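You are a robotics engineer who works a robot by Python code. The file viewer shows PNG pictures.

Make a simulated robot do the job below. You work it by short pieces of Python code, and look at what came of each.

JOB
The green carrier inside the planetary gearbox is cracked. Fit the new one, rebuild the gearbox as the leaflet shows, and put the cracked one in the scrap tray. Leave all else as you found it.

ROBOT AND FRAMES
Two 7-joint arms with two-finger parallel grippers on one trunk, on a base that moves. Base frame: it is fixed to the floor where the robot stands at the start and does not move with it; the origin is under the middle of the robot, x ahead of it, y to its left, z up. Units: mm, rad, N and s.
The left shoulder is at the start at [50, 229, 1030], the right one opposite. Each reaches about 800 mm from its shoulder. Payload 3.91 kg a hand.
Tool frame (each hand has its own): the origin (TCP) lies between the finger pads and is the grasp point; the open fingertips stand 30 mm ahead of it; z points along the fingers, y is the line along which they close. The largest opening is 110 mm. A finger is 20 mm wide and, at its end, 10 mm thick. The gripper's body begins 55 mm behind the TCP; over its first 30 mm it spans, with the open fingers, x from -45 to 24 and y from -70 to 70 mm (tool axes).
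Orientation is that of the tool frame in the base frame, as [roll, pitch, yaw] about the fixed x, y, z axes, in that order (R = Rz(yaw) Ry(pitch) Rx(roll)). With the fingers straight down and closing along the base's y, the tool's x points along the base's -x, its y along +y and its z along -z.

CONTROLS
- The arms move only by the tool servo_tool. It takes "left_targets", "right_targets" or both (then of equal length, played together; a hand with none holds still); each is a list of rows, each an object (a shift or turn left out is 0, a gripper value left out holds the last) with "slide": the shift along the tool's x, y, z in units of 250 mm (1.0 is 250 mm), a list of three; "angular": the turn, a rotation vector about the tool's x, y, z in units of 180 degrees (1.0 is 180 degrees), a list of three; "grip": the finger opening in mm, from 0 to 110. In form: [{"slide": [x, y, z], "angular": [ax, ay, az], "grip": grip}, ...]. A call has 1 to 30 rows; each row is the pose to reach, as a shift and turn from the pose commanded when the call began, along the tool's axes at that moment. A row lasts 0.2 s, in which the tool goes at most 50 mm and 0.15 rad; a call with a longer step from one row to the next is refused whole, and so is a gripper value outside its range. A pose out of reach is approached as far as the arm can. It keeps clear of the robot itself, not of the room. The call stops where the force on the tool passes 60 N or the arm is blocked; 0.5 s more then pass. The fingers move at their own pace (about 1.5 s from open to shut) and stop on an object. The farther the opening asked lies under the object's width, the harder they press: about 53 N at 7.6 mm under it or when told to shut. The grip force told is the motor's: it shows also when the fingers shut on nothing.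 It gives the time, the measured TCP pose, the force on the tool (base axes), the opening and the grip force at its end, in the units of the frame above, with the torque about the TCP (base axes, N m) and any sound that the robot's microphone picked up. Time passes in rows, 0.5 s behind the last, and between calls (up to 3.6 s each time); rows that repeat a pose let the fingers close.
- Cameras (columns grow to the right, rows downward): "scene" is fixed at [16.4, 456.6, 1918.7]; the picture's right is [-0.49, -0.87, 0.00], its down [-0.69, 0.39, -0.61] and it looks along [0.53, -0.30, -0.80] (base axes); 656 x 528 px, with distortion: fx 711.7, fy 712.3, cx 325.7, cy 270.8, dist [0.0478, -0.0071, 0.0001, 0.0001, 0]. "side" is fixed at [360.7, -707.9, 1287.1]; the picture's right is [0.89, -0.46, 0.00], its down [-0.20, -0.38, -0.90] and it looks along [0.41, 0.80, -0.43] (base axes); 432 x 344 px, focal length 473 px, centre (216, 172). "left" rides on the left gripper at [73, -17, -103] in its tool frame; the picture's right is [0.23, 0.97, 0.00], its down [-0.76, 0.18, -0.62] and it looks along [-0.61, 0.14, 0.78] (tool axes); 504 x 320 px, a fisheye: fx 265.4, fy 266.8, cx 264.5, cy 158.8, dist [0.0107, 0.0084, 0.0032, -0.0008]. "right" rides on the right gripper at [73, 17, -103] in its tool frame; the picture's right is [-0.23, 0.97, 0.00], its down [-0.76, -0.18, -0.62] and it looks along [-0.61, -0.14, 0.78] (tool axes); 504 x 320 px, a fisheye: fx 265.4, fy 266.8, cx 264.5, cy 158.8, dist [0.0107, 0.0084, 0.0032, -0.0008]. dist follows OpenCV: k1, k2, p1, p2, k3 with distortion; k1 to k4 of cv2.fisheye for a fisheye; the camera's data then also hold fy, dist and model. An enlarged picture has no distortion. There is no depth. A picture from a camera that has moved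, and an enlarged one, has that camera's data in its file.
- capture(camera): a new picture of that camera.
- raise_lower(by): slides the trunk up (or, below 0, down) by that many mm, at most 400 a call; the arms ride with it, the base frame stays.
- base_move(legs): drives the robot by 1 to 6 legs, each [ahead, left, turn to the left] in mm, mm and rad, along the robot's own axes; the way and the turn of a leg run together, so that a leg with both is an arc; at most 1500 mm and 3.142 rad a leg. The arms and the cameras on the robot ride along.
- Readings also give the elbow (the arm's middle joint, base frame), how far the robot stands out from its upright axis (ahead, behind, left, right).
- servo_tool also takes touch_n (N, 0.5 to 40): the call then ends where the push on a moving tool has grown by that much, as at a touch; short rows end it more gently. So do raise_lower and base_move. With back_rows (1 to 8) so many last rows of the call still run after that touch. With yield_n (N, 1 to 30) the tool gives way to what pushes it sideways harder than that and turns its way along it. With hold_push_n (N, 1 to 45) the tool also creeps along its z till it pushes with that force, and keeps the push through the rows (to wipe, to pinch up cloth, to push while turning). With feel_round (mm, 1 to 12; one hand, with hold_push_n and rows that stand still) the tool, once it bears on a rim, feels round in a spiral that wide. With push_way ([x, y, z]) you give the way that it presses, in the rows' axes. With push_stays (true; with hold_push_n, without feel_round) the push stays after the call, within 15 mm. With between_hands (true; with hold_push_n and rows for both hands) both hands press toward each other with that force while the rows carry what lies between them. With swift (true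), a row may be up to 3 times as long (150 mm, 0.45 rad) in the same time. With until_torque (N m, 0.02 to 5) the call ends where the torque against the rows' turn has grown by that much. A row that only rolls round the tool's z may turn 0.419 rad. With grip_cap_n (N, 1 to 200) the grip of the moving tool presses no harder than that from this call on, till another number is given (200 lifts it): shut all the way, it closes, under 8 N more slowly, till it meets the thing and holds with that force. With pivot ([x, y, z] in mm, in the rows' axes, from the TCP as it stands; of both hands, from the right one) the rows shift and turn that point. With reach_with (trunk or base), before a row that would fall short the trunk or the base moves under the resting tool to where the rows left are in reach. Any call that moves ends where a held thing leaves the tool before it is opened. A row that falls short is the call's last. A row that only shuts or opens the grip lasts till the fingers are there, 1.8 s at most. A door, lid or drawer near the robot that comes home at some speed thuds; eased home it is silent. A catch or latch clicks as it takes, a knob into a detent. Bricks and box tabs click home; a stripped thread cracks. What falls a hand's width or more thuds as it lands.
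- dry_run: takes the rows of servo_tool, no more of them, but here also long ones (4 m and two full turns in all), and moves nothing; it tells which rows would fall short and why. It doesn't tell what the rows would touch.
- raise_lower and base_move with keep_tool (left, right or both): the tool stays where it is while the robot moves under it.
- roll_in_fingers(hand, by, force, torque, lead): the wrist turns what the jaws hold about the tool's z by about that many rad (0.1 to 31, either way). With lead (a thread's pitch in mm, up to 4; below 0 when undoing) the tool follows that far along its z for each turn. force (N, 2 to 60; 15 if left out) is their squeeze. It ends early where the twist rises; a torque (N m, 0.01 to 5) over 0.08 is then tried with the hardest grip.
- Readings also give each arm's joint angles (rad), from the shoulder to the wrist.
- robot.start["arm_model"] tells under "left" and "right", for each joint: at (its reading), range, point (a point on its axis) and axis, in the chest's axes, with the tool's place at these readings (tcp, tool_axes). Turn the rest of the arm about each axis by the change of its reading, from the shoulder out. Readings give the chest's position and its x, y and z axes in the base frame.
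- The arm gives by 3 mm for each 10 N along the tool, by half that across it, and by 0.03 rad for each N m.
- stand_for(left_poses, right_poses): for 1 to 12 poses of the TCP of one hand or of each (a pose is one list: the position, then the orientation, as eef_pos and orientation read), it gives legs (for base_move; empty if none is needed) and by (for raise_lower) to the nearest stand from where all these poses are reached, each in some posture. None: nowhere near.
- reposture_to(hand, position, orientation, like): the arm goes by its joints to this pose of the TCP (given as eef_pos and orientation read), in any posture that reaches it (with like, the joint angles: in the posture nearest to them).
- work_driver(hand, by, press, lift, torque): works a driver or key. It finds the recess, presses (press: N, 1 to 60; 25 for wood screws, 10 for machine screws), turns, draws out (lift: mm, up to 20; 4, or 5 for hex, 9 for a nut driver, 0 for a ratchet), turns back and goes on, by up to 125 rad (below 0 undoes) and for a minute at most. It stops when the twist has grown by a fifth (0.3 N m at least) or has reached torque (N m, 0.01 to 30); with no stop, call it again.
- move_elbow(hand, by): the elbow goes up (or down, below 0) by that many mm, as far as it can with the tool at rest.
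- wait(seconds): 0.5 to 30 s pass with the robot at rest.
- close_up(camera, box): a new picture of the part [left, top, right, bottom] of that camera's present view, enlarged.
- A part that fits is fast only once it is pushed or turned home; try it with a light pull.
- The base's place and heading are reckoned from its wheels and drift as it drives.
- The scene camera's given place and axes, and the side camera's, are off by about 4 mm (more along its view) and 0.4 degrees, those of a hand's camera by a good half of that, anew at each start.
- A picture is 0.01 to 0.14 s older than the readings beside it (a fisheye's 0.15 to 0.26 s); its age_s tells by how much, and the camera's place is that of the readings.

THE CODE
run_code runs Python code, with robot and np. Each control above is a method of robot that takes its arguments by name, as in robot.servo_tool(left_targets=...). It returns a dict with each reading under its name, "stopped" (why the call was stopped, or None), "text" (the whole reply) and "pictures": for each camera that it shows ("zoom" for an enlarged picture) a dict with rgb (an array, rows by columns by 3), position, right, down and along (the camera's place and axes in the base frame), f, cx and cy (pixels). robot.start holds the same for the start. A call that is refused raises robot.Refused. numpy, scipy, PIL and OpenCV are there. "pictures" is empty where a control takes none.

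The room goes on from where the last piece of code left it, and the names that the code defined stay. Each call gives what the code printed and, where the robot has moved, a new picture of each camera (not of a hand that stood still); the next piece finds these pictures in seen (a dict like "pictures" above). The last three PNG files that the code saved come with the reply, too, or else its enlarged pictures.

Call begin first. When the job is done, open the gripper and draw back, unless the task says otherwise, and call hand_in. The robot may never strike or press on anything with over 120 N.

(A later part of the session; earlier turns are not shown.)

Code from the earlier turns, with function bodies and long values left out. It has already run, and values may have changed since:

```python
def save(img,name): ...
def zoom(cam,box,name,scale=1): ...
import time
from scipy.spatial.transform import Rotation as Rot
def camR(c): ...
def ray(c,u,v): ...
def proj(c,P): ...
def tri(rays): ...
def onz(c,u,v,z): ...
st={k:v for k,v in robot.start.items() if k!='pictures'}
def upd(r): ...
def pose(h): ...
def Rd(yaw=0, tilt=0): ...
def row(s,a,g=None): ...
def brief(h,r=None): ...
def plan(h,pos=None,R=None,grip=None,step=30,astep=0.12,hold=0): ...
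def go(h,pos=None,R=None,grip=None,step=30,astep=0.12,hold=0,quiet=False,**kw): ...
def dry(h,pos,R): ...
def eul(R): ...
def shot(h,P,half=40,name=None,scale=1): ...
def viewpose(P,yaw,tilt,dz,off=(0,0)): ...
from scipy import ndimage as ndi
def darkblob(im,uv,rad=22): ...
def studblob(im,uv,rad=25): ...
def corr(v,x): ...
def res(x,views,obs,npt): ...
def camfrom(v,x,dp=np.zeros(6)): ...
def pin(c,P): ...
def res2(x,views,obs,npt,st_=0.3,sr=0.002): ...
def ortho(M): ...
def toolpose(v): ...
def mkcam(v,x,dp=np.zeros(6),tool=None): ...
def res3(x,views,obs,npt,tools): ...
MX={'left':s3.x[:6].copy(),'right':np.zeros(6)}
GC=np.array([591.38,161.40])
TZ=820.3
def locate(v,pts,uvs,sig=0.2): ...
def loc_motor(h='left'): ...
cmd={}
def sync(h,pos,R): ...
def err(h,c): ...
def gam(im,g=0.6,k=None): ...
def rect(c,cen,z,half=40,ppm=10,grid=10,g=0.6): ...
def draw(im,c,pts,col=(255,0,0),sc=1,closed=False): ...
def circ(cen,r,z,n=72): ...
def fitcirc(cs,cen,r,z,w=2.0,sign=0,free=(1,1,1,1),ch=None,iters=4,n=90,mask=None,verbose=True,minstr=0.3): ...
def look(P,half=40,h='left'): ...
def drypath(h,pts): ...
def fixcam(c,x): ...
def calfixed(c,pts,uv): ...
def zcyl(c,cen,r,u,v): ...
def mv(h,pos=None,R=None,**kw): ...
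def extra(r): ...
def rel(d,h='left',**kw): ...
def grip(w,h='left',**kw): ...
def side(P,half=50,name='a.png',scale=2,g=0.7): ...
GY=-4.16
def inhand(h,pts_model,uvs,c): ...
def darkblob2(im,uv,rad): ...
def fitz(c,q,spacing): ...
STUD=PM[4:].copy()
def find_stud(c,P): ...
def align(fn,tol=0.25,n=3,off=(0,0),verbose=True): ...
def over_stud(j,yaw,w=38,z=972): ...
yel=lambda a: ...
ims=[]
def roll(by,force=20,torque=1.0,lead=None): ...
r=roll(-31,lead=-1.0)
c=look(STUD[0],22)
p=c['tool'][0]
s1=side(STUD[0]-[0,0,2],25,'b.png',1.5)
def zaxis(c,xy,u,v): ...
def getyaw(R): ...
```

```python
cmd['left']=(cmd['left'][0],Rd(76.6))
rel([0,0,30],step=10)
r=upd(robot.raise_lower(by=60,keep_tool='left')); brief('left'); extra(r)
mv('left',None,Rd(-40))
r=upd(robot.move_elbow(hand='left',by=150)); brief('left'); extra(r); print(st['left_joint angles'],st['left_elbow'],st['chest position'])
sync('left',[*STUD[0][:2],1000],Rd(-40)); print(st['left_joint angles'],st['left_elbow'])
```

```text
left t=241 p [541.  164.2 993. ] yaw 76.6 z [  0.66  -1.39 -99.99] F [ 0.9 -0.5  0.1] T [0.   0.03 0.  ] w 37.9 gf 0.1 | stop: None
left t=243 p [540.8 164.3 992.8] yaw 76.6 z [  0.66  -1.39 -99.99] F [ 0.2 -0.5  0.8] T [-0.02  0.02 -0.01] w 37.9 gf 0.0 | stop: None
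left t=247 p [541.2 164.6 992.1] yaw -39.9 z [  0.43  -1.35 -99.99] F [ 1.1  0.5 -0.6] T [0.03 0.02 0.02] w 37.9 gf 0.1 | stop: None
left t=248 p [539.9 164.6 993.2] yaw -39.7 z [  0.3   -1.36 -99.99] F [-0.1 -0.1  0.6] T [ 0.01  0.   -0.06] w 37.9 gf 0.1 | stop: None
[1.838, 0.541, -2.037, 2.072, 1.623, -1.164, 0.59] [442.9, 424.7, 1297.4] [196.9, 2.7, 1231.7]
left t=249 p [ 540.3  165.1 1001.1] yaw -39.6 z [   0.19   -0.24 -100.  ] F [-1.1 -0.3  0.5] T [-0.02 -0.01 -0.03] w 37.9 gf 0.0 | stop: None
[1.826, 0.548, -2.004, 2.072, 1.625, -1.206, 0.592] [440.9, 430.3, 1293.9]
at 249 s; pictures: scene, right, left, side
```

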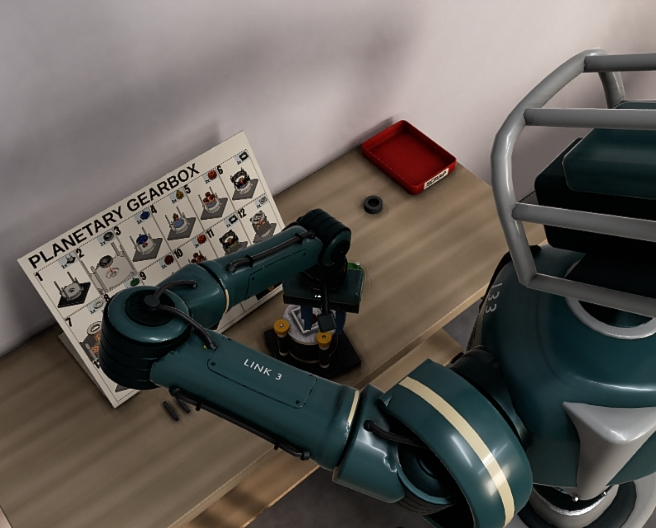

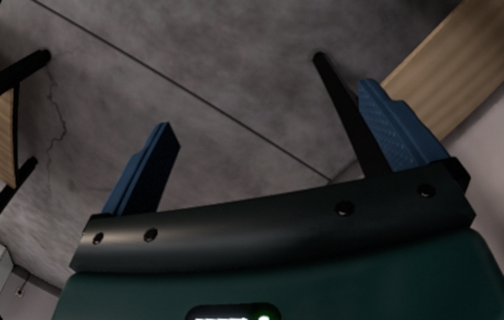

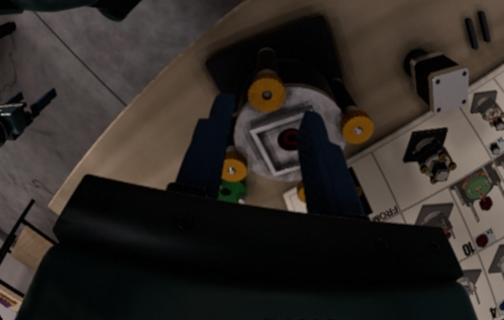

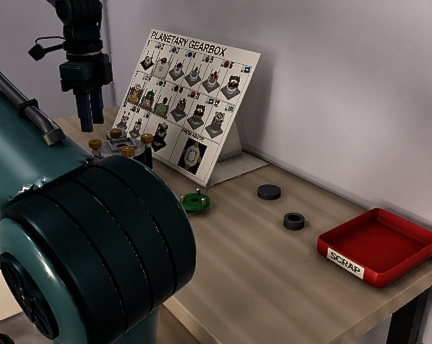

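```python
cmd['right']=(pose('right')[0],Rd(-30))
mv('right',[370,-340,590],Rd(-30)); r=upd(robot.move_elbow(hand='right',by=-150)); print(st['right_elbow'])
Y0=-70
def nut_top(j):
    c=side(STUD[j]+[0,0,2],22,None); return c
def center_on_nut(j,ztop,zh):
    def fn():
        c=look([*STUD[j][:2],ztop],20); dz=cmd['left'][0][2]-c['tool'][0][2]
        c=mkcam(c,MX['left'],np.r_[0,0,0.7*dz,0,0,0],c['tool'])
        f=fitcirc([c],STUD[j],3.3,ztop,w=1.5,sign=1,free=(1,1,1,0),verbose=False); print('  r %.2f'%f[2],end=''); fn.c=c
        return c,f
    return align(fn,tol=0.35,n=2)
def stroke(lead,amp=100,cap=20,wopen=33,sgn=1,**kw):
    """one stroke from the middle yaw; sgn +1 undoes (anticlockwise from above)"""
    A=np.radians(amp); n=int(np.ceil(A/0.4)); L=lead*2*amp/360*sgn; rows=[]
    for i in range(1,n+1): rows.append(row([0,0,0],[0,0,sgn*A*i/n],wopen))
    rows.append(rows[-1]); rows.append(row([0,0,0],[0,0,sgn*A],0))
    for i in range(1,2*n+1): rows.append(row([0,0,-L*i/2/n],[0,0,sgn*(A-A*i/n)],0))
    rows.append(rows[-1]); rows.append(row([0,0,-L],[0,0,-sgn*A],wopen))
    for i in range(1,n+1): rows.append(row([0,0,-L],[0,0,-sgn*(A-A*i/n)],wopen))
    r=upd(robot.servo_tool(left_targets=rows,grip_cap_n=cap,**kw))
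    if not r['stopped']: cmd['left']=(cmd['left'][0]+[0,0,L],cmd['left'][1])
    brief('left'); extra(r); return r
mv('left',[*STUD[0][:2],1000],Rd(Y0),grip=33,quiet=True)
mv('left',[*STUD[0][:2],975],Rd(Y0),step=8,hold=2)
c,X=center_on_nut(0,940.7,975)
rel([0,0,963-975],step=4,touch_n=6)
t=time.time(); r=stroke(1.1); print(time.time()-t, st['left_joint angles'])
s1=side(STUD[0]+[0,0,2],22,'b.png',1.5); c=look(STUD[0],22); p=c['tool'][0]; save(rect(c,p,941.3,18,14,5),'a.png')
```

```text
right t=250 p [ 370.4 -340.   588.6] yaw -30.1 z [  -0.5    -0.47 -100.  ] F [-0.5  0.6 -0.2] T [ 0.02 -0.01 -0.01] w 109.9 gf 0.1 | stop: None
[144.5, -296.4, 969.7]
left t=256 p [538.3 165.1 974.2] yaw -69.8 z [  -0.08   -0.24 -100.  ] F [ 0.  -0.5  0.9] T [-0.04  0.02  0.01] w 32.3 gf 0.0 | stop: None
  r 3.36  target [538.71 164.83   3.36 940.7 ] miss [ 0.16 -0.44] cmd-target [0.77 0.32]
  r 3.35  target [539.77 165.2    3.35 940.7 ] miss [-0.51  0.22] cmd-target [-0.13 -0.49]
left t=258 p [539.  164.8 962.8] yaw -69.8 z [  -0.08   -0.24 -100.  ] F [-0.8 -0.3  0.5] T [0.02 0.   0.  ] w 32.3 gf 0.1 | stop: None
left t=265 p [538.9 164.7 963.2] yaw -70.2 z [  -0.27   -0.31 -100.  ] F [-0.3  0.1  0.5] T [ 0.    0.01 -0.03] w 32.3 gf 0.0 | stop: None
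14.148236513137817 [1.726, 0.538, -2.025, 2.046, 1.522, -1.176, 0.08]
at 265 s; pictures: scene, right, left, side, b.png, a.png
```

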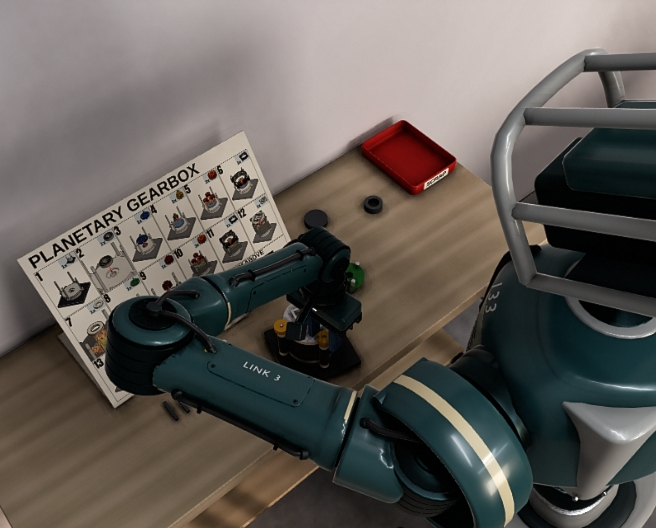

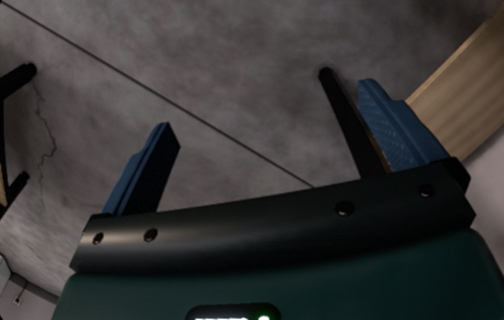

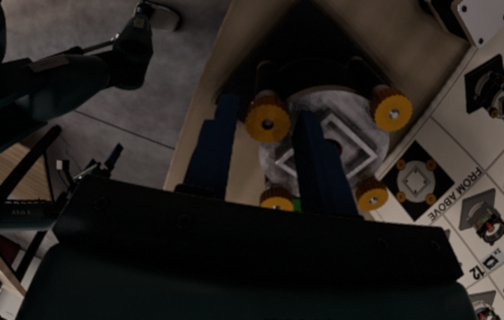

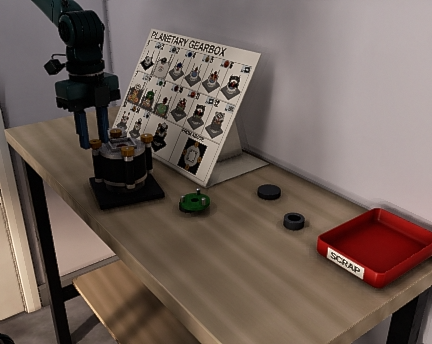

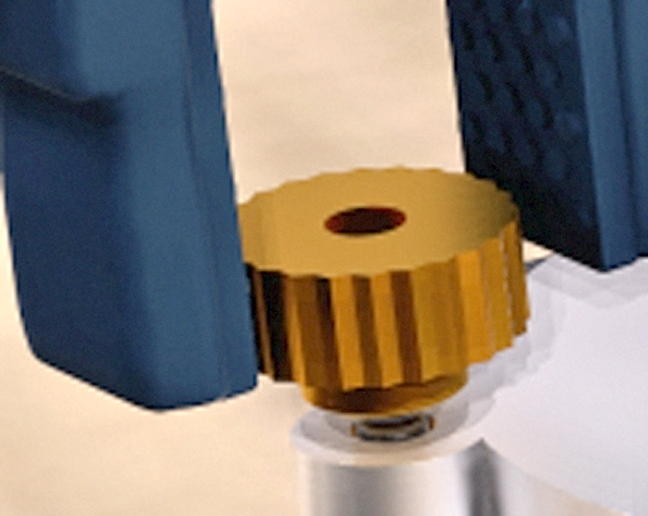

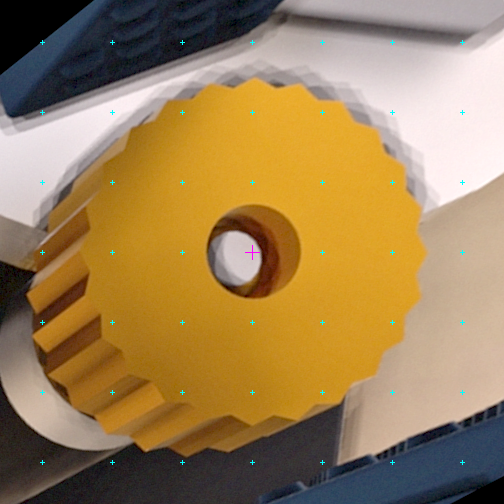

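```python
def call(rows,h='left',**kw):
    """rows: (dz_up, yaw_deg_change, grip) relative to the start, tool vertical"""
    r=upd(robot.servo_tool(**{h+'_targets':[row([0,0,-z],[0,0,-np.radians(y)],g) for z,y,g in rows]},**kw))
    p,R=cmd[h]
    if not r['stopped']: z,y,_=rows[-1]; cmd[h]=(p+[0,0,z],Rot.from_euler('z',y,degrees=True).as_matrix()@R)
    else:
        pm,Rm=pose(h); cmd[h]=(np.r_[p[:2],pm[2]],Rd(getyaw(Rm)))
    return r
def hole_z(j,zguess):
    c=side([*STUD[j][:2],zguess-2],22,None); a=np.asarray(c['rgb']).astype(float)
    uv=pin(c,[*STUD[j][:2],zguess])[0]; u,v=int(uv[0]),int(uv[1]); sub=a[max(0,v-25):v+25,u-40:u+40,1]; 
    ref=np.percentile(sub,70); lab,n=ndi.label(sub<0.55*ref); best=None
    for i in range(1,n+1):
        m=lab==i
        if m.sum()<300 or m.sum()>1200 or m[0].any() or m[-1].any(): continue
        cy,cx=ndi.center_of_mass(m); best=(cx+u-40,cy+max(0,v-25))
    return (None if best is None else round(zaxis(c,STUD[j],*best),2)),c
def undo_stroke(lead,span=220,pull=1.5,cap=20,w=33):
    """starts open at the high yaw end; ends holding, pulled"""
    n=int(np.ceil(span/2/23)); h=span/2
    r=call([(0,-h*i/n,w) for i in range(1,n+1)])
    if r['stopped']: return r
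    r=call([(0,-h*i/n,w) for i in range(1,n+1)]+[(0,-h,w),(0,-h,0)]+[(lead*h/360*i/n,-h+h*i/n,0) for i in range(1,n+1)],grip_cap_n=cap)
    if r['stopped']: return r
    L=lead*h/360
    r=call([(L*i/n,h*i/n,0) for i in range(1,n+1)]+[(L+pull,h,0)]*4)
    return r
YHI=40
mv('left',None,Rd(YHI),astep=0.4,quiet=True); turns=3.72+200/360
def undo(j,nmax,lead,turns):
    for k in range(nmax):
        r=undo_stroke(lead); turns+=220/360
        if r['stopped']: brief('left'); extra(r); return 'stopped',turns
        F=np.array(r['left_mean force']); print('turns %.2f z %.1f/%.1f'%(turns,cmd['left'][0][2],pose('left')[0][2]),F,r['left_gripper_width'],r['left_wrist_torque'],r.get('heard',''),end=' ')
        if F[2]>-1.5:
            r=call([(1.5,0,0)]*4); F=np.array(r['left_mean force']); print('more',F)
            if F[2]>-1.5: return 'free',turns
            call([(-1.5,0,0)])
        call([(-1.5,0,0),(-1.5,0,33)])
        if k%3==2: print('top',hole_z(j,cmd['left'][0][2]-22.5)[0],end='')
        print()
    return 'on',turns
res_,turns=undo(0,9,1.1,turns); print(res_)
s1=side([*STUD[0][:2],cmd['left'][0][2]-26],22,'b.png',1.5)
```

```text
turns 4.89 z 965.8/965.0 [ 2.15  1.41 -0.46] 23.6 [0.01, -0.04, -0.02]  more [ 3.46  1.68 -1.53]

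turns 5.50 z 966.5/966.3 [ 0.78  1.94 -0.71] 24.0 [0.04, 0.0, 0.01]  more [ 0.48  0.49 -0.14]
free
at 285 s; pictures: scene, left, side, b.png
```

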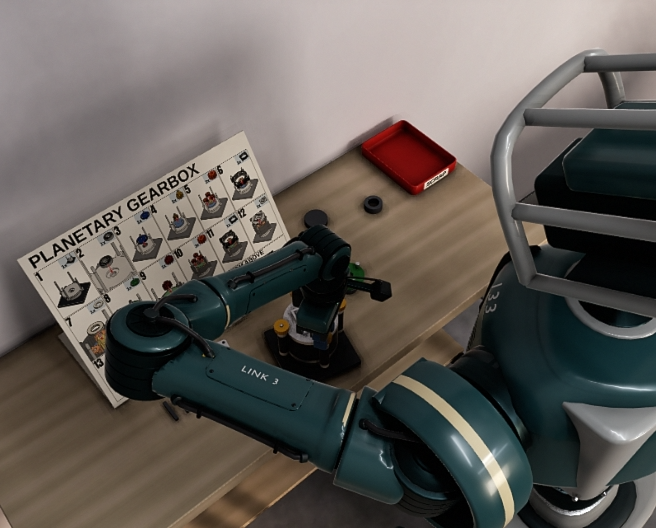

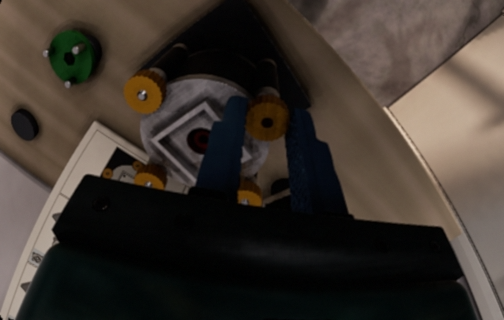

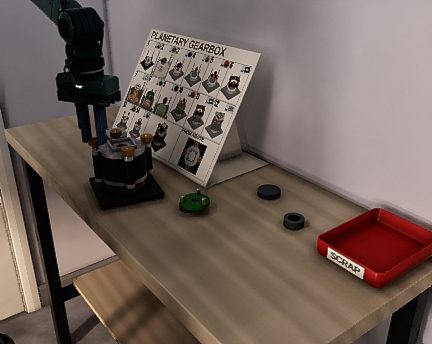

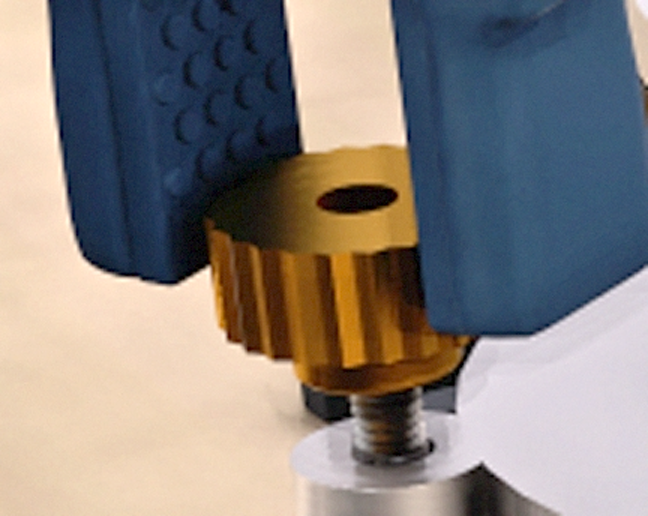

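```python
r=rel([0,0,20],step=3,touch_n=6)
s1=side([*STUD[0][:2],945],28,'b.png',1.5)
c=look(pose('left')[0]-[0,0,25],20); p=c['tool'][0]; A=rect(c,p,p[2]-23,18,14,5)
NP=[np.array(x,float) for x in[(515,300),(507,340),(500,380),(492,420)]]
def park(xy,yaw,zc,wopen,zsafe=1010,up=True):
    """set the held part on the table; zc = expected TCP height at contact"""
    p=cmd['left'][0]; mv('left',[p[0],p[1],max(zsafe,p[2])],None,quiet=True)
    mv('left',[*xy,max(zsafe,p[2])],Rd(yaw),quiet=True,astep=0.15)
    mv('left',[*xy,zc+9],None,step=25,hold=1,quiet=True)
    r=mv('left',[*xy,zc-5],None,step=1.5,touch_n=2.5)
    if not r['stopped']: print('NO CONTACT'); return r
    grip(wopen)
    if up: mv('left',[*xy,zc+45],None,step=10,hold=2,quiet=True)
    return r
save(A,'a.png')
```

```text
left t=287 p [539.6 167.  988.1] yaw 40.3 z [   0.46   -0.08 -100.  ] F [-0.7  0.6  0. ] T [ 0.01  0.03 -0.01] w 24.0 gf 15.6 | stop: None
at 287 s; pictures: scene, left, side, b.png, a.png
```

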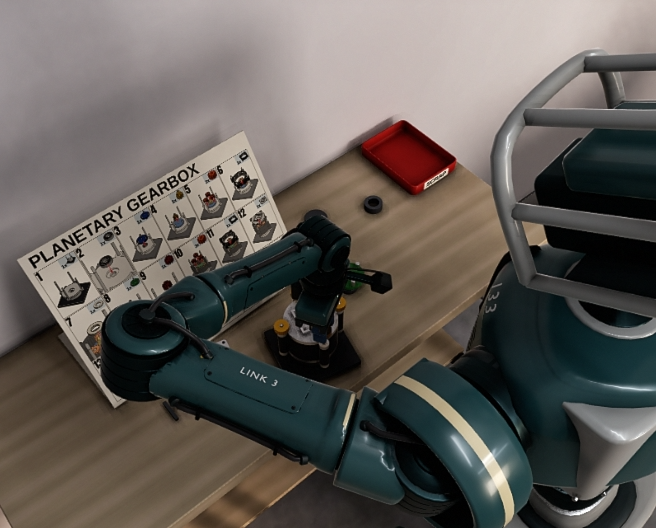

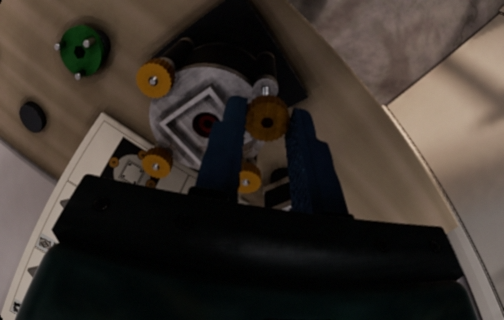

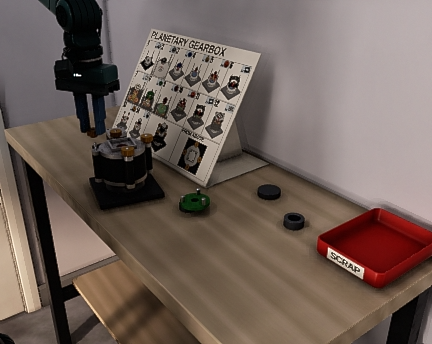

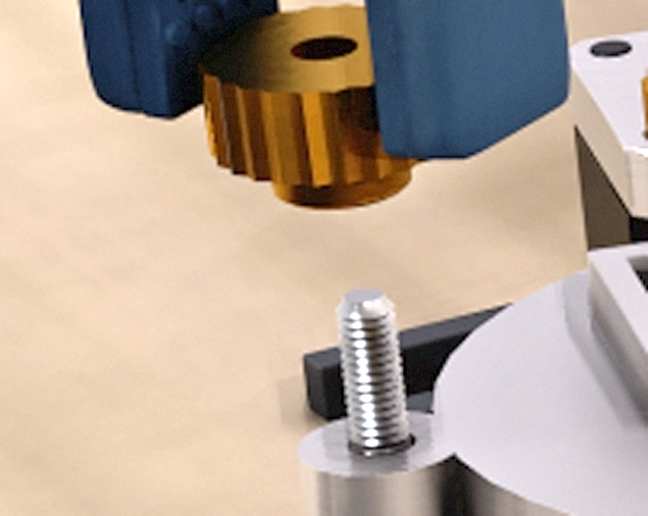

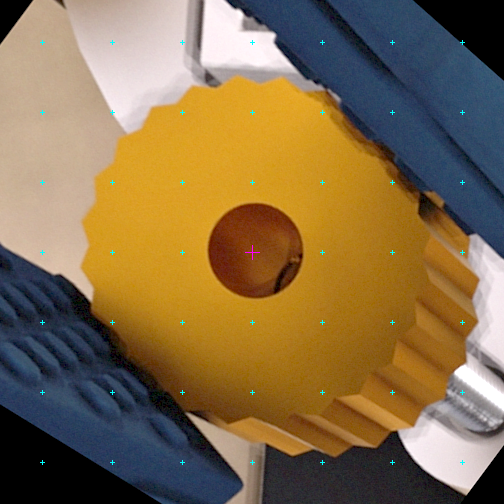

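```python
r=park(NP[0],-80,857.8,36)
c=look([*NP[0],834],30); A=rect(c,NP[0],834.7,20,12,5)
mv('left',[*NP[0],1010],None,quiet=True)
def start_nut(j):
    mv('left',[*STUD[j][:2],1010],Rd(Y0),grip=33,quiet=True,astep=0.2)
    mv('left',[*STUD[j][:2],972],Rd(Y0),step=8,hold=2,quiet=True)
    def fn():
        c=look(STUD[j],20); dz=cmd['left'][0][2]-c['tool'][0][2]
        c=mkcam(c,MX['left'],np.r_[0,0,0.7*dz,0,0,0],c['tool']); return c,find_stud(c,STUD[j])
    align(fn,tol=0.5,n=1)
    r=rel([0,0,959.7-972],step=4,touch_n=6); assert not r['stopped']
    mv('left',None,Rd(YHI),astep=0.4,quiet=True)
start_nut(2)
r=undo_stroke(1.2,cap=30); brief('left'); extra(r); print(r.get('left_mean force'))
s1=side([*STUD[2][:2],935],22,'b.png',1.2); save(A,'a.png')
```

```text
left t=295 p [515.1 300.3 857.8] yaw -80.0 z [  -0.02   -0.21 -100.  ] F [-0.4 -0.3  0.4] T [-0.02 -0.02  0.04] w 24.0 gf 15.9 | stop: stopped in row 8 (left hand): the force on the tool changed by as much as was asked; the commanded pose now lies on the row's line, as far along as the tool got
left t=296 p [515.1 300.3 857.8] yaw -80.0 z [  -0.02   -0.21 -100.  ] F [1.  0.3 0.1] T [-0.01 -0.02  0.  ] w 35.9 gf 0.0 | stop: None
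  target [643.62 158.39 938.4 ] miss [0.9  0.11] cmd-target [-0.36 -0.79]
left t=304 p [643.7 157.9 960. ] yaw -70.3 z [  -0.06   -0.02 -100.  ] F [ 0.5 -0.2  0.2] T [-0.01 -0.01  0.  ] w 33.0 gf 0.0 | stop: None
left t=312 p [642.6 157.1 961.2] yaw 40.1 z [  -0.51   -0.48 -100.  ] F [-3.1 -0.2 -1.2] T [-0.01  0.04 -0.03] w 23.4 gf 31.1 | stop: None
[-2.5, -0.51, -0.74]
at 312 s; pictures: scene, left, side, b.png, a.png
```

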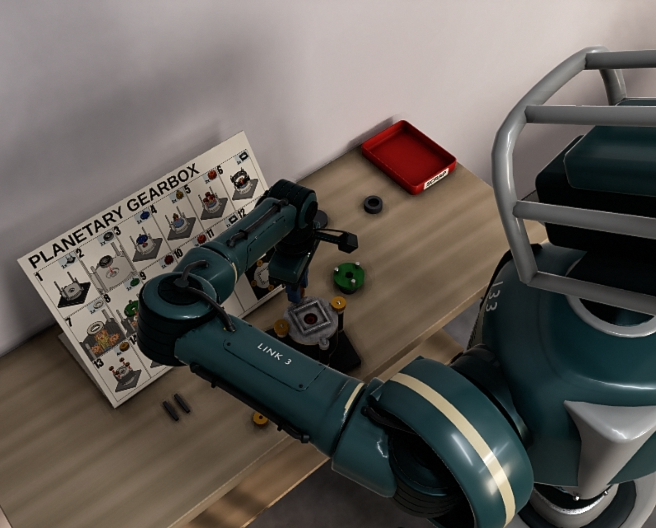

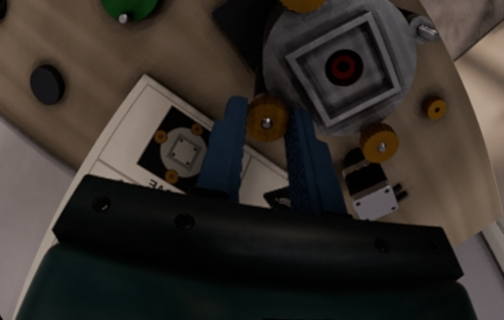

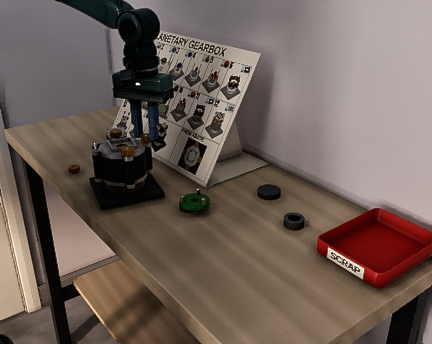

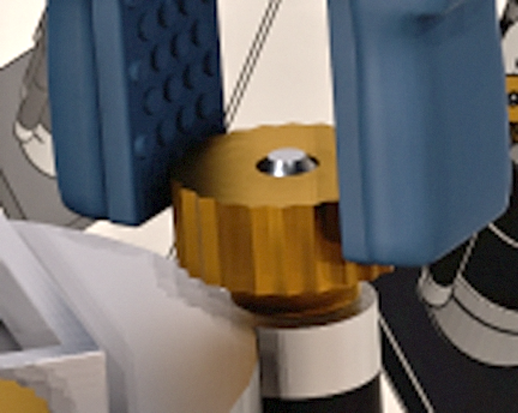

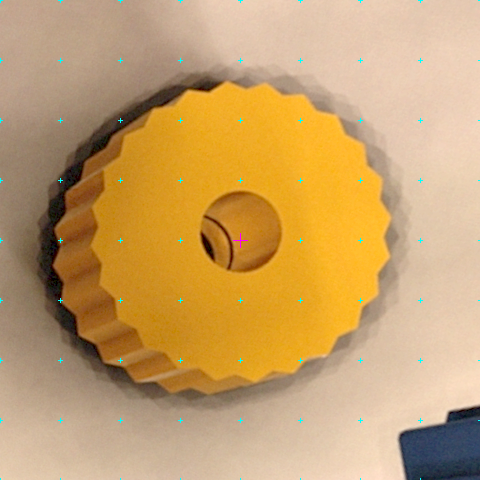

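```python
call([(-1.5,0,0),(-1.5,0,33)])
def undo_n(j,n,cap=25):
    for k in range(n):
        r=undo_stroke(1.15,pull=0,cap=cap)
        if r['stopped']: brief('left'); extra(r); return False
        print('z %.1f/%.1f'%(cmd['left'][0][2],pose('left')[0][2]),np.array(r['left_mean force']),r['left_gripper_width'],r['left_wrist_torque'],r.get('heard',''))
        if k<n-1: call([(0,0,33)])
    r=rel([0,0,5],step=1,touch_n=5); extra(r)
    if r['stopped']: return False
    r=rel([0,0,18],step=3,touch_n=6); extra(r)
    return not r['stopped']
ok=undo_n(2,6); print(ok)
s1=side([*STUD[2][:2],945],28,'b.png',1.2)
```

```text
z 961.1/961.1 [-2.22  0.99  0.18] 23.5 [-0.02, 0.12, 0.0] 
z 961.8/963.1 [-2.77 -0.57  0.1 ] 23.9 [-0.03, 0.05, -0.04] 
z 962.5/962.0 [-1.59 -2.13  0.01] 23.7 [0.0, 0.07, -0.04] 
z 963.2/964.2 [-3.94 -0.81  0.29] 23.3 [0.05, 0.15, -0.04] 
z 963.9/964.5 [-3.17  1.35 -0.27] 23.8 [-0.03, 0.02, 0.01] 
z 964.7/965.8 [-2.73 -0.56 -0.06] 23.6 [-0.01, 0.06, -0.01] 
left t=361 p [643.5 157.4 971.7] yaw 40.0 z [  -0.61   -0.05 -100.  ] F [-1.6  0.  -0.8] T [ 0.    0.09 -0.02] w 23.6 gf 25.1 | stop: None
left t=362 p [644.6 159.8 988.7] yaw 40.0 z [  -0.27   -0.15 -100.  ] F [ 0.1  0.2 -1.1] T [ 0.02  0.01 -0.02] w 23.6 gf 24.7 | stop: None
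True
at 362 s; pictures: scene, left, side, b.png
```

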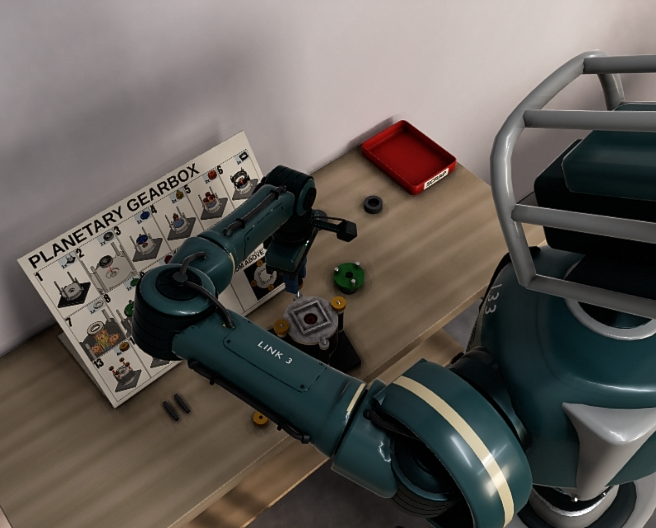

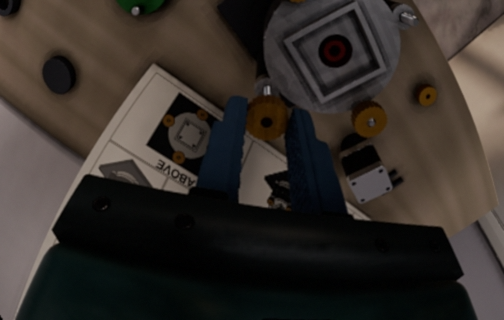

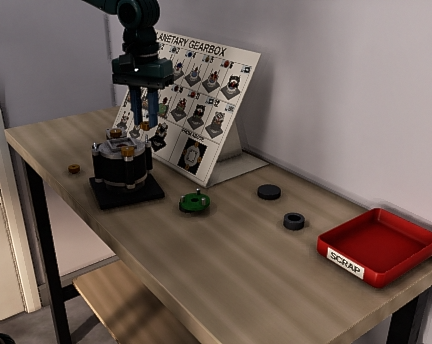

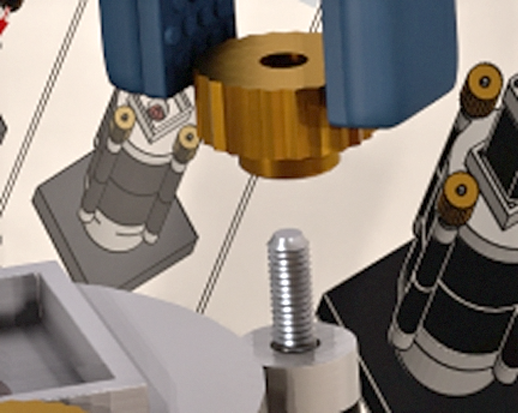

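```python
r=park(NP[1],-80,858.2,36)
mv('left',[*NP[1],1010],None,quiet=True)
def start_nut(j):
    mv('left',[*STUD[j][:2],1010],Rd(Y0),grip=33,quiet=True,astep=0.2)
    mv('left',[*STUD[j][:2],972],Rd(Y0),step=8,hold=2,quiet=True)
    c=look(STUD[j],20); X=find_stud(c,STUD[j]); print('stud seen',X,'miss',X[:2]-c['tool'][0][:2]); assert np.linalg.norm(X[:2]-c['tool'][0][:2])<2.5
    r=rel([0,0,959.7-972],step=4,touch_n=6); assert not r['stopped']
    mv('left',None,Rd(YHI),astep=0.4,quiet=True)
start_nut(1)
ok=undo_n(1,7); print(ok)
s1=side([*STUD[1][:2],945],28,'b.png',1.2)
```

```text
left t=370 p [506.9 339.3 861. ] yaw -79.6 z [   0.08   -0.09 -100.  ] F [-1.3  0.5  0.5] T [-0.04 -0.01  0.  ] w 23.6 gf 24.7 | stop: stopped in row 8 (left hand): the force on the tool changed by as much as was asked; the commanded pose now lies on the row's line, as far along as the tool got
left t=371 p [506.5 339.9 860.4] yaw -80.1 z [   0.04    0.11 -100.  ] F [0.4 0.1 1. ] T [0. 0. 0.] w 35.8 gf 0.0 | stop: None
stud seen [594.77 214.05 938.4 ] miss [ 0.05 -0.79]
left t=378 p [594.8 211.2 959.7] yaw -70.3 z [   0.37    0.03 -100.  ] F [ 0.2 -1.1  0.1] T [ 0.01  0.01 -0.04] w 32.9 gf 0.0 | stop: None
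z 960.4/959.5 [-0.24 -0.55  0.14] 23.4 [-0.03, -0.01, 0.04] 
z 961.1/960.8 [ 2.76 -0.97  0.54] 23.3 [-0.04, -0.13, -0.02] 
z 961.8/960.9 [ 3.71 -0.01 -2.81] 23.7 [0.04, -0.05, 0.0] 
z 962.5/962.2 [-0.19  0.41  0.04] 23.9 [-0.04, 0.01, 0.04] 
z 963.2/963.2 [ 0.96  2.2  -0.22] 23.4 [-0.03, -0.03, 0.0] 
z 963.9/962.9 [ 2.71 -0.11  0.16] 23.9 [0.04, -0.06, 0.03] 
z 964.6/964.1 [-0.08  0.07 -0.25] 23.5 [0.0, 0.04, -0.01] 
left t=437 p [595.3 213.5 970.5] yaw 40.0 z [  -0.38    0.15 -100.  ] F [ 0.1 -0.8 -0.6] T [ 0.03 -0.02  0.02] w 23.5 gf 24.8 | stop: None
left t=438 p [594.1 212.6 987.8] yaw 40.0 z [  -0.38    0.15 -100.  ] F [ 0.6 -0.4 -0.8] T [-0.01  0.01 -0.02] w 23.5 gf 24.7 | stop: None
True
at 438 s; pictures: scene, left, side, b.png
```

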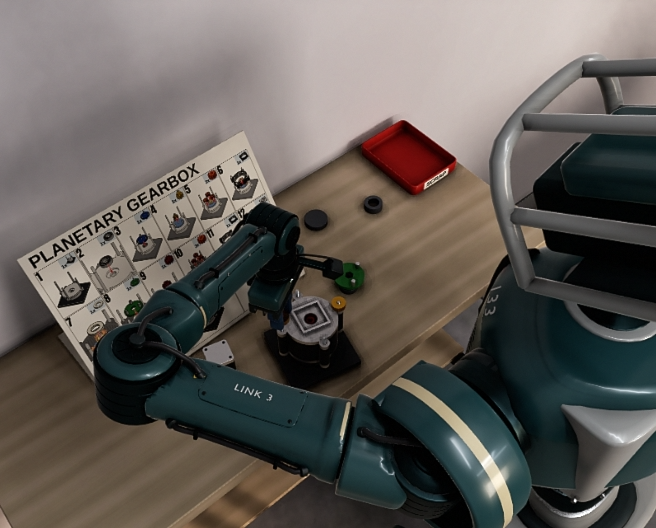

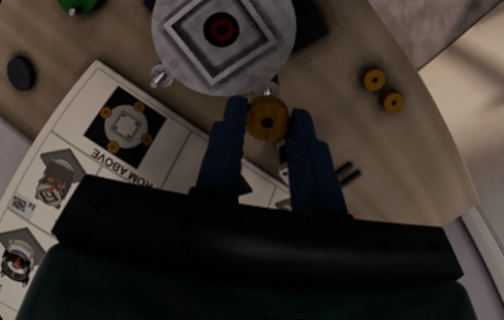

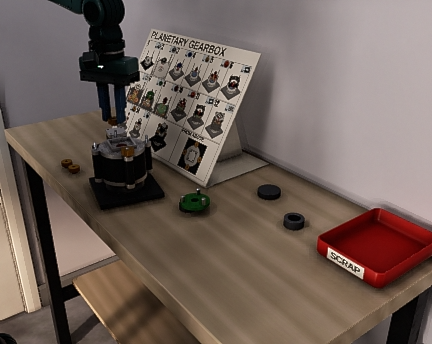

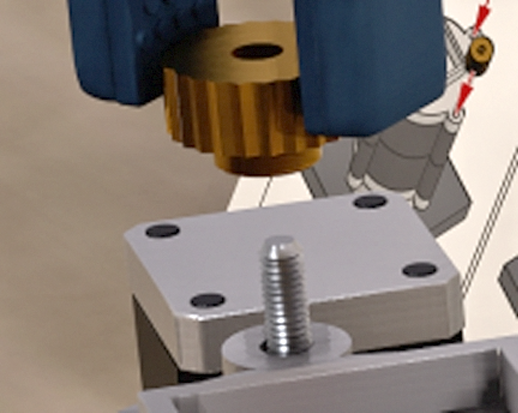

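```python
r=park(NP[2],-80,858.8,36)
mv('left',[*NP[2],1010],None,quiet=True)
start_nut(3)
ok=undo_n(3,7); print(ok)
s1=side([*STUD[3][:2],945],28,'b.png',1.2)
```

```text
left t=446 p [500.8 379.9 858.3] yaw -79.8 z [  -0.31    0.25 -100.  ] F [0.1 0.  0.7] T [-0.03 -0.01 -0.01] w 23.5 gf 25.4 | stop: stopped in row 9 (left hand): the force on the tool changed by as much as was asked; the commanded pose now lies on the row's line, as far along as the tool got
left t=447 p [500.8 379.9 858.3] yaw -79.8 z [  -0.31    0.25 -100.  ] F [0.5 0.6 1.2] T [ 0.01 -0.02  0.02] w 35.8 gf 0.0 | stop: None
stud seen [587.05 109.62 938.4 ] miss [0.07 0.23]
left t=455 p [587.5 108.9 960.2] yaw -69.9 z [  -0.21   -0.18 -100.  ] F [ 1.  -1.  -0.1] T [-0.03  0.03  0.03] w 32.9 gf 0.1 | stop: None
z 960.4/959.5 [0.66 2.22 1.53] 23.3 [0.08, -0.04, 0.02] 
z 961.1/961.0 [ 1.85 -2.06 -1.27] 23.0 [0.0, -0.07, 0.01] 
z 961.8/962.8 [0.77 2.31 0.29] 24.0 [-0.02, -0.06, 0.03] 
z 962.5/963.1 [1.18 2.09 0.71] 23.8 [0.01, -0.06, -0.01] 
z 963.2/964.7 [0.73 1.63 0.13] 23.6 [0.02, -0.06, 0.03] 
z 963.9/963.4 [1.23 2.51 0.88] 23.9 [0.03, -0.02, 0.0] 
z 964.6/966.0 [-0.43  0.95  0.29] 23.6 [-0.02, 0.02, 0.0] 
left t=512 p [587.4 109.7 968.4] yaw 39.8 z [   0.13    0.31 -100.  ] F [-1.1  0.5 -1. ] T [ 0.02 -0.03 -0.01] w 23.6 gf 24.5 | stop: None
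left t=514 p [588.  108.7 988.4] yaw 39.8 z [   0.13    0.31 -100.  ] F [ 0.4  0.3 -1.4] T [ 0.04 -0.01 -0.02] w 23.6 gf 24.4 | stop: None
True
at 514 s; pictures: scene, left, side, b.png
```

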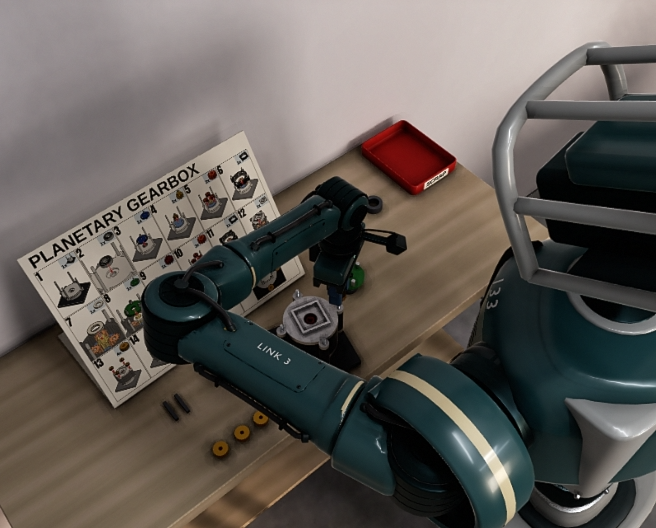

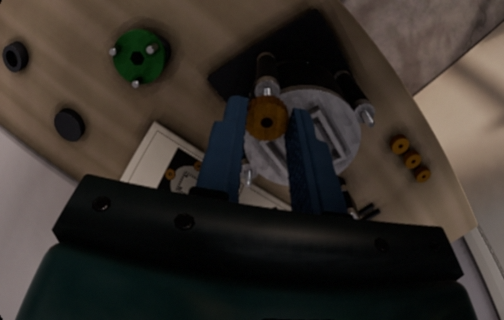

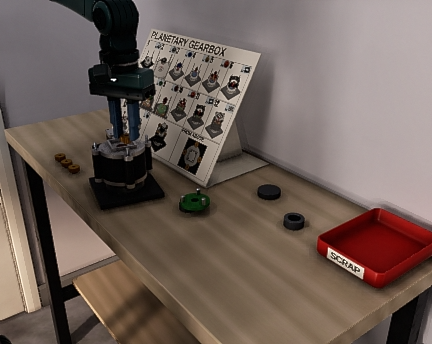

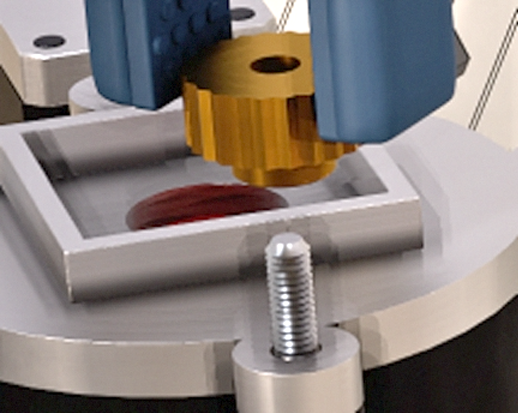

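```python
r=park(NP[3],-80,858.8,36)
mv('left',[*NP[3],1010],None,quiet=True)
mv('left',[500,500,1060],Rd(10),grip=110,hold=2)
r=robot.close_up(camera='left',box=[100,0,480,200]); z=r['pictures']['zoom']; z['tcp']=pose('left'); z['hand']='left'; cz=mkcam(z,MX['left'])
A=rect(cz,[560,520],TZ,180,2.2,50)
mv('left',[*GC,1010],Rd(GY),quiet=True); mv('left',[*GC,985],Rd(GY),grip=66,step=8,hold=3)
c=look([*GC,925],65); B=rect(c,GC,928.3,66,6,10)
save(np.hstack([A,B]),'a.png')
for j in range(4): fitcirc([c],STUD[j],2.05,938.4,w=1.2,free=(1,1,1,0))
print(STUD,c['tool'][0])
```

```text
left t=522 p [492.  419.9 860.5] yaw -79.8 z [  -0.24   -0.14 -100.  ] F [-0.2 -0.1 -0.1] T [-0.01 -0.01 -0.01] w 23.6 gf 24.9 | stop: stopped in row 9 (left hand): the force on the tool changed by as much as was asked; the commanded pose now lies on the row's line, as far along as the tool got
left t=523 p [492.1 419.9 860.5] yaw -79.8 z [  -0.24   -0.14 -100.  ] F [ 0.1  0.  -0.6] T [ 0.03  0.   -0.03] w 35.4 gf 0.1 | stop: None
left t=529 p [ 499.6  501.3 1058.8] yaw 10.2 z [   0.16   -0.34 -100.  ] F [-0.5  0.3  0.8] T [-0.05 -0.01 -0.03] w 110.0 gf 0.0 | stop: None
left t=534 p [591.7 161.3 983.1] yaw -4.1 z [   0.08   -0.27 -100.  ] F [-0.1 -0.3  0.5] T [0.   0.02 0.01] w 74.2 gf 0.0 | stop: None
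circle [538.81 164.17   3.09 938.4 ] n 63 inl 0.89
circle [599.75 213.99   7.17 938.4 ] n 32 inl 0.72
circle [643.45 157.49   2.15 938.4 ] n 60 inl 0.83
circle [590.86 111.11   5.17 938.4 ] n 39 inl 0.82
[[539.48 165.15 938.4 ]
 [595.16 213.28 938.4 ]
 [643.26 157.61 938.4 ]
 [587.62 109.51 938.4 ]] [591.25 161.31 983.22]
at 534 s; pictures: scene, left, side, a.png
```

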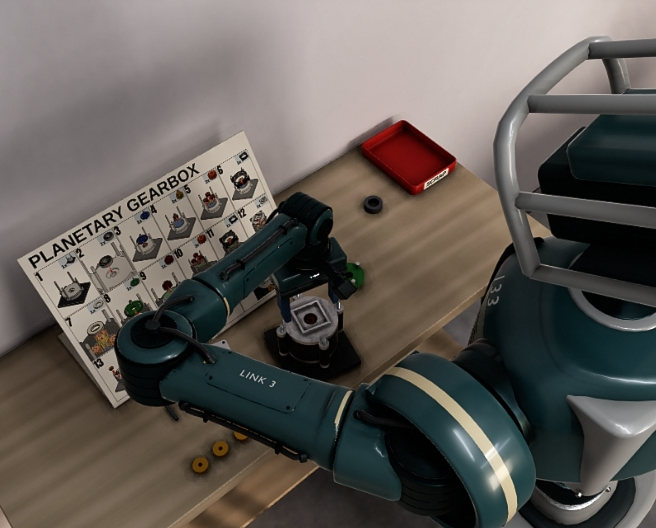

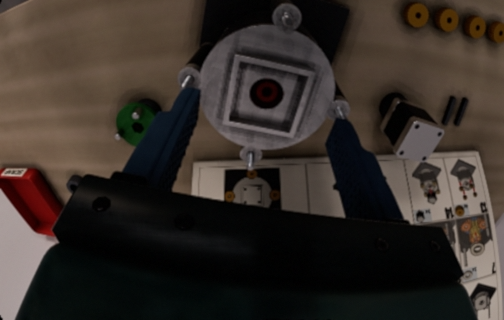

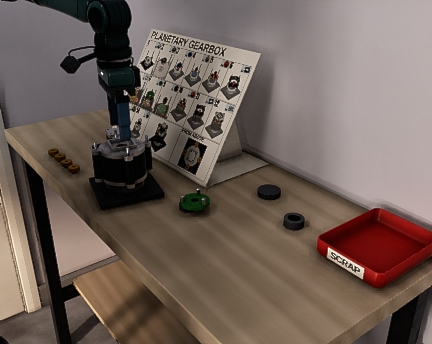

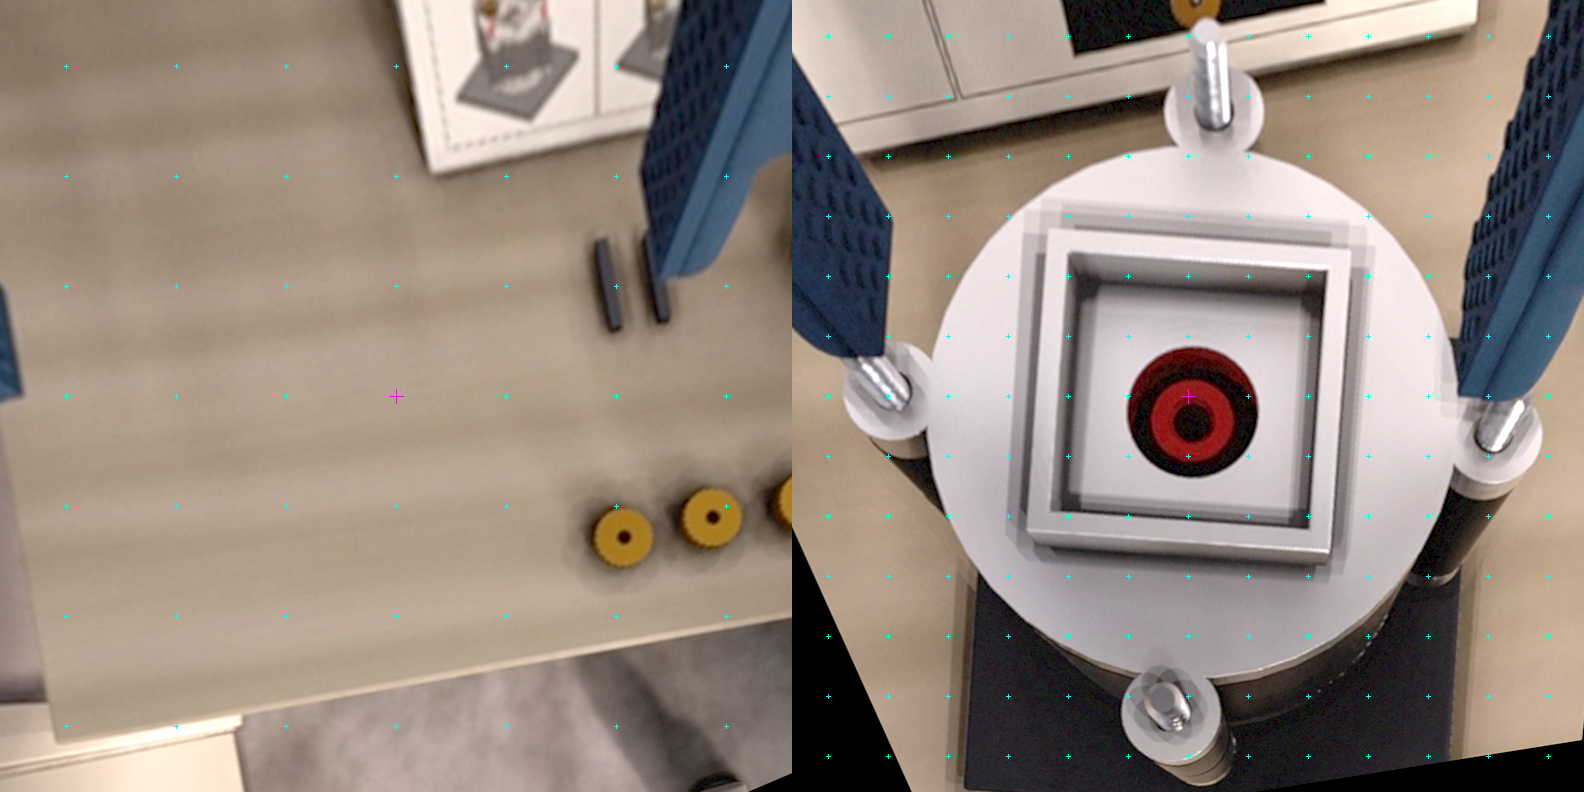

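```python
grip(62)
r=mv('left',[*GC,958],None,step=6,touch_n=5,hold=1)
r=mv('left',[*GC,948],None,step=1,touch_n=2.5)
rel([0,0,1.0],hold=2)
grip(0,grip_cap_n=35)
r=upd(robot.wait(seconds=0.6)); print(r['left_mean force'],r['left_wrist_torque']); CMD_cover=cmd['left'][0].copy(); print(CMD_cover)
ref_cover=look([*GC,922],62)
for dz in(4,6):
    r=rel([0,0,dz],step=1,touch_n=10,hold=3); extra(r); print(r.get('left_mean force'))
    if r['stopped']: break
side([*GC,920],55); save(gam(ref_cover['rgb']),'b.png')
```

```text
left t=535 p [591.7 161.2 983.1] yaw -4.1 z [   0.08   -0.27 -100.  ] F [-0.4  0.3  0.4] T [0.   0.02 0.  ] w 62.1 gf 0.0 | stop: None
left t=536 p [591.5 161.9 955.7] yaw -4.1 z [   0.1    -0.07 -100.  ] F [-0.1 -0.8 -0.5] T [0.03 0.   0.06] w 62.1 gf 0.1 | stop: None
left t=538 p [590.7 161.7 952.1] yaw -4.1 z [   0.1    -0.07 -100.  ] F [-0.3  0.5 -0.3] T [ 0.01 -0.01 -0.01] w 62.1 gf 0.0 | stop: stopped in row 7 (left hand): the force on the tool changed by as much as was asked; the commanded pose now lies on the row's line, as far along as the tool got
left t=539 p [592.1 161.1 952.6] yaw -4.1 z [   0.08   -0.27 -100.  ] F [-0.3  0.3  0.1] T [-0.03  0.01 -0.03] w 62.1 gf 0.1 | stop: None
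left t=540 p [592.2 161.2 952.7] yaw -4.1 z [   0.1    -0.07 -100.  ] F [-0.3 -0.4 -0.1] T [-0.01 -0.01  0.  ] w 49.6 gf 30.3 | stop: None
[-0.07, -0.01, 0.13] [-0.01, -0.01, 0.0]
[591.38 161.4  953.1 ]
left t=542 p [591.2 160.6 955.7] yaw -4.1 z [   0.1    -0.07 -100.  ] F [ 0.9  0.2 -0.8] T [-0.01  0.05  0.02] w 49.6 gf 30.6 | stop: None
[0.61, 0.65, -1.58]
left t=544 p [590.8 161.9 962.3] yaw -4.1 z [   0.1    -0.07 -100.  ] F [-0.6  0.4 -1.7] T [-0.04 -0.03 -0.01] w 49.6 gf 29.7 | stop: None
[0.31, -0.13, -1.39]
at 545 s; pictures: scene, left, side, a.png, b.png
```

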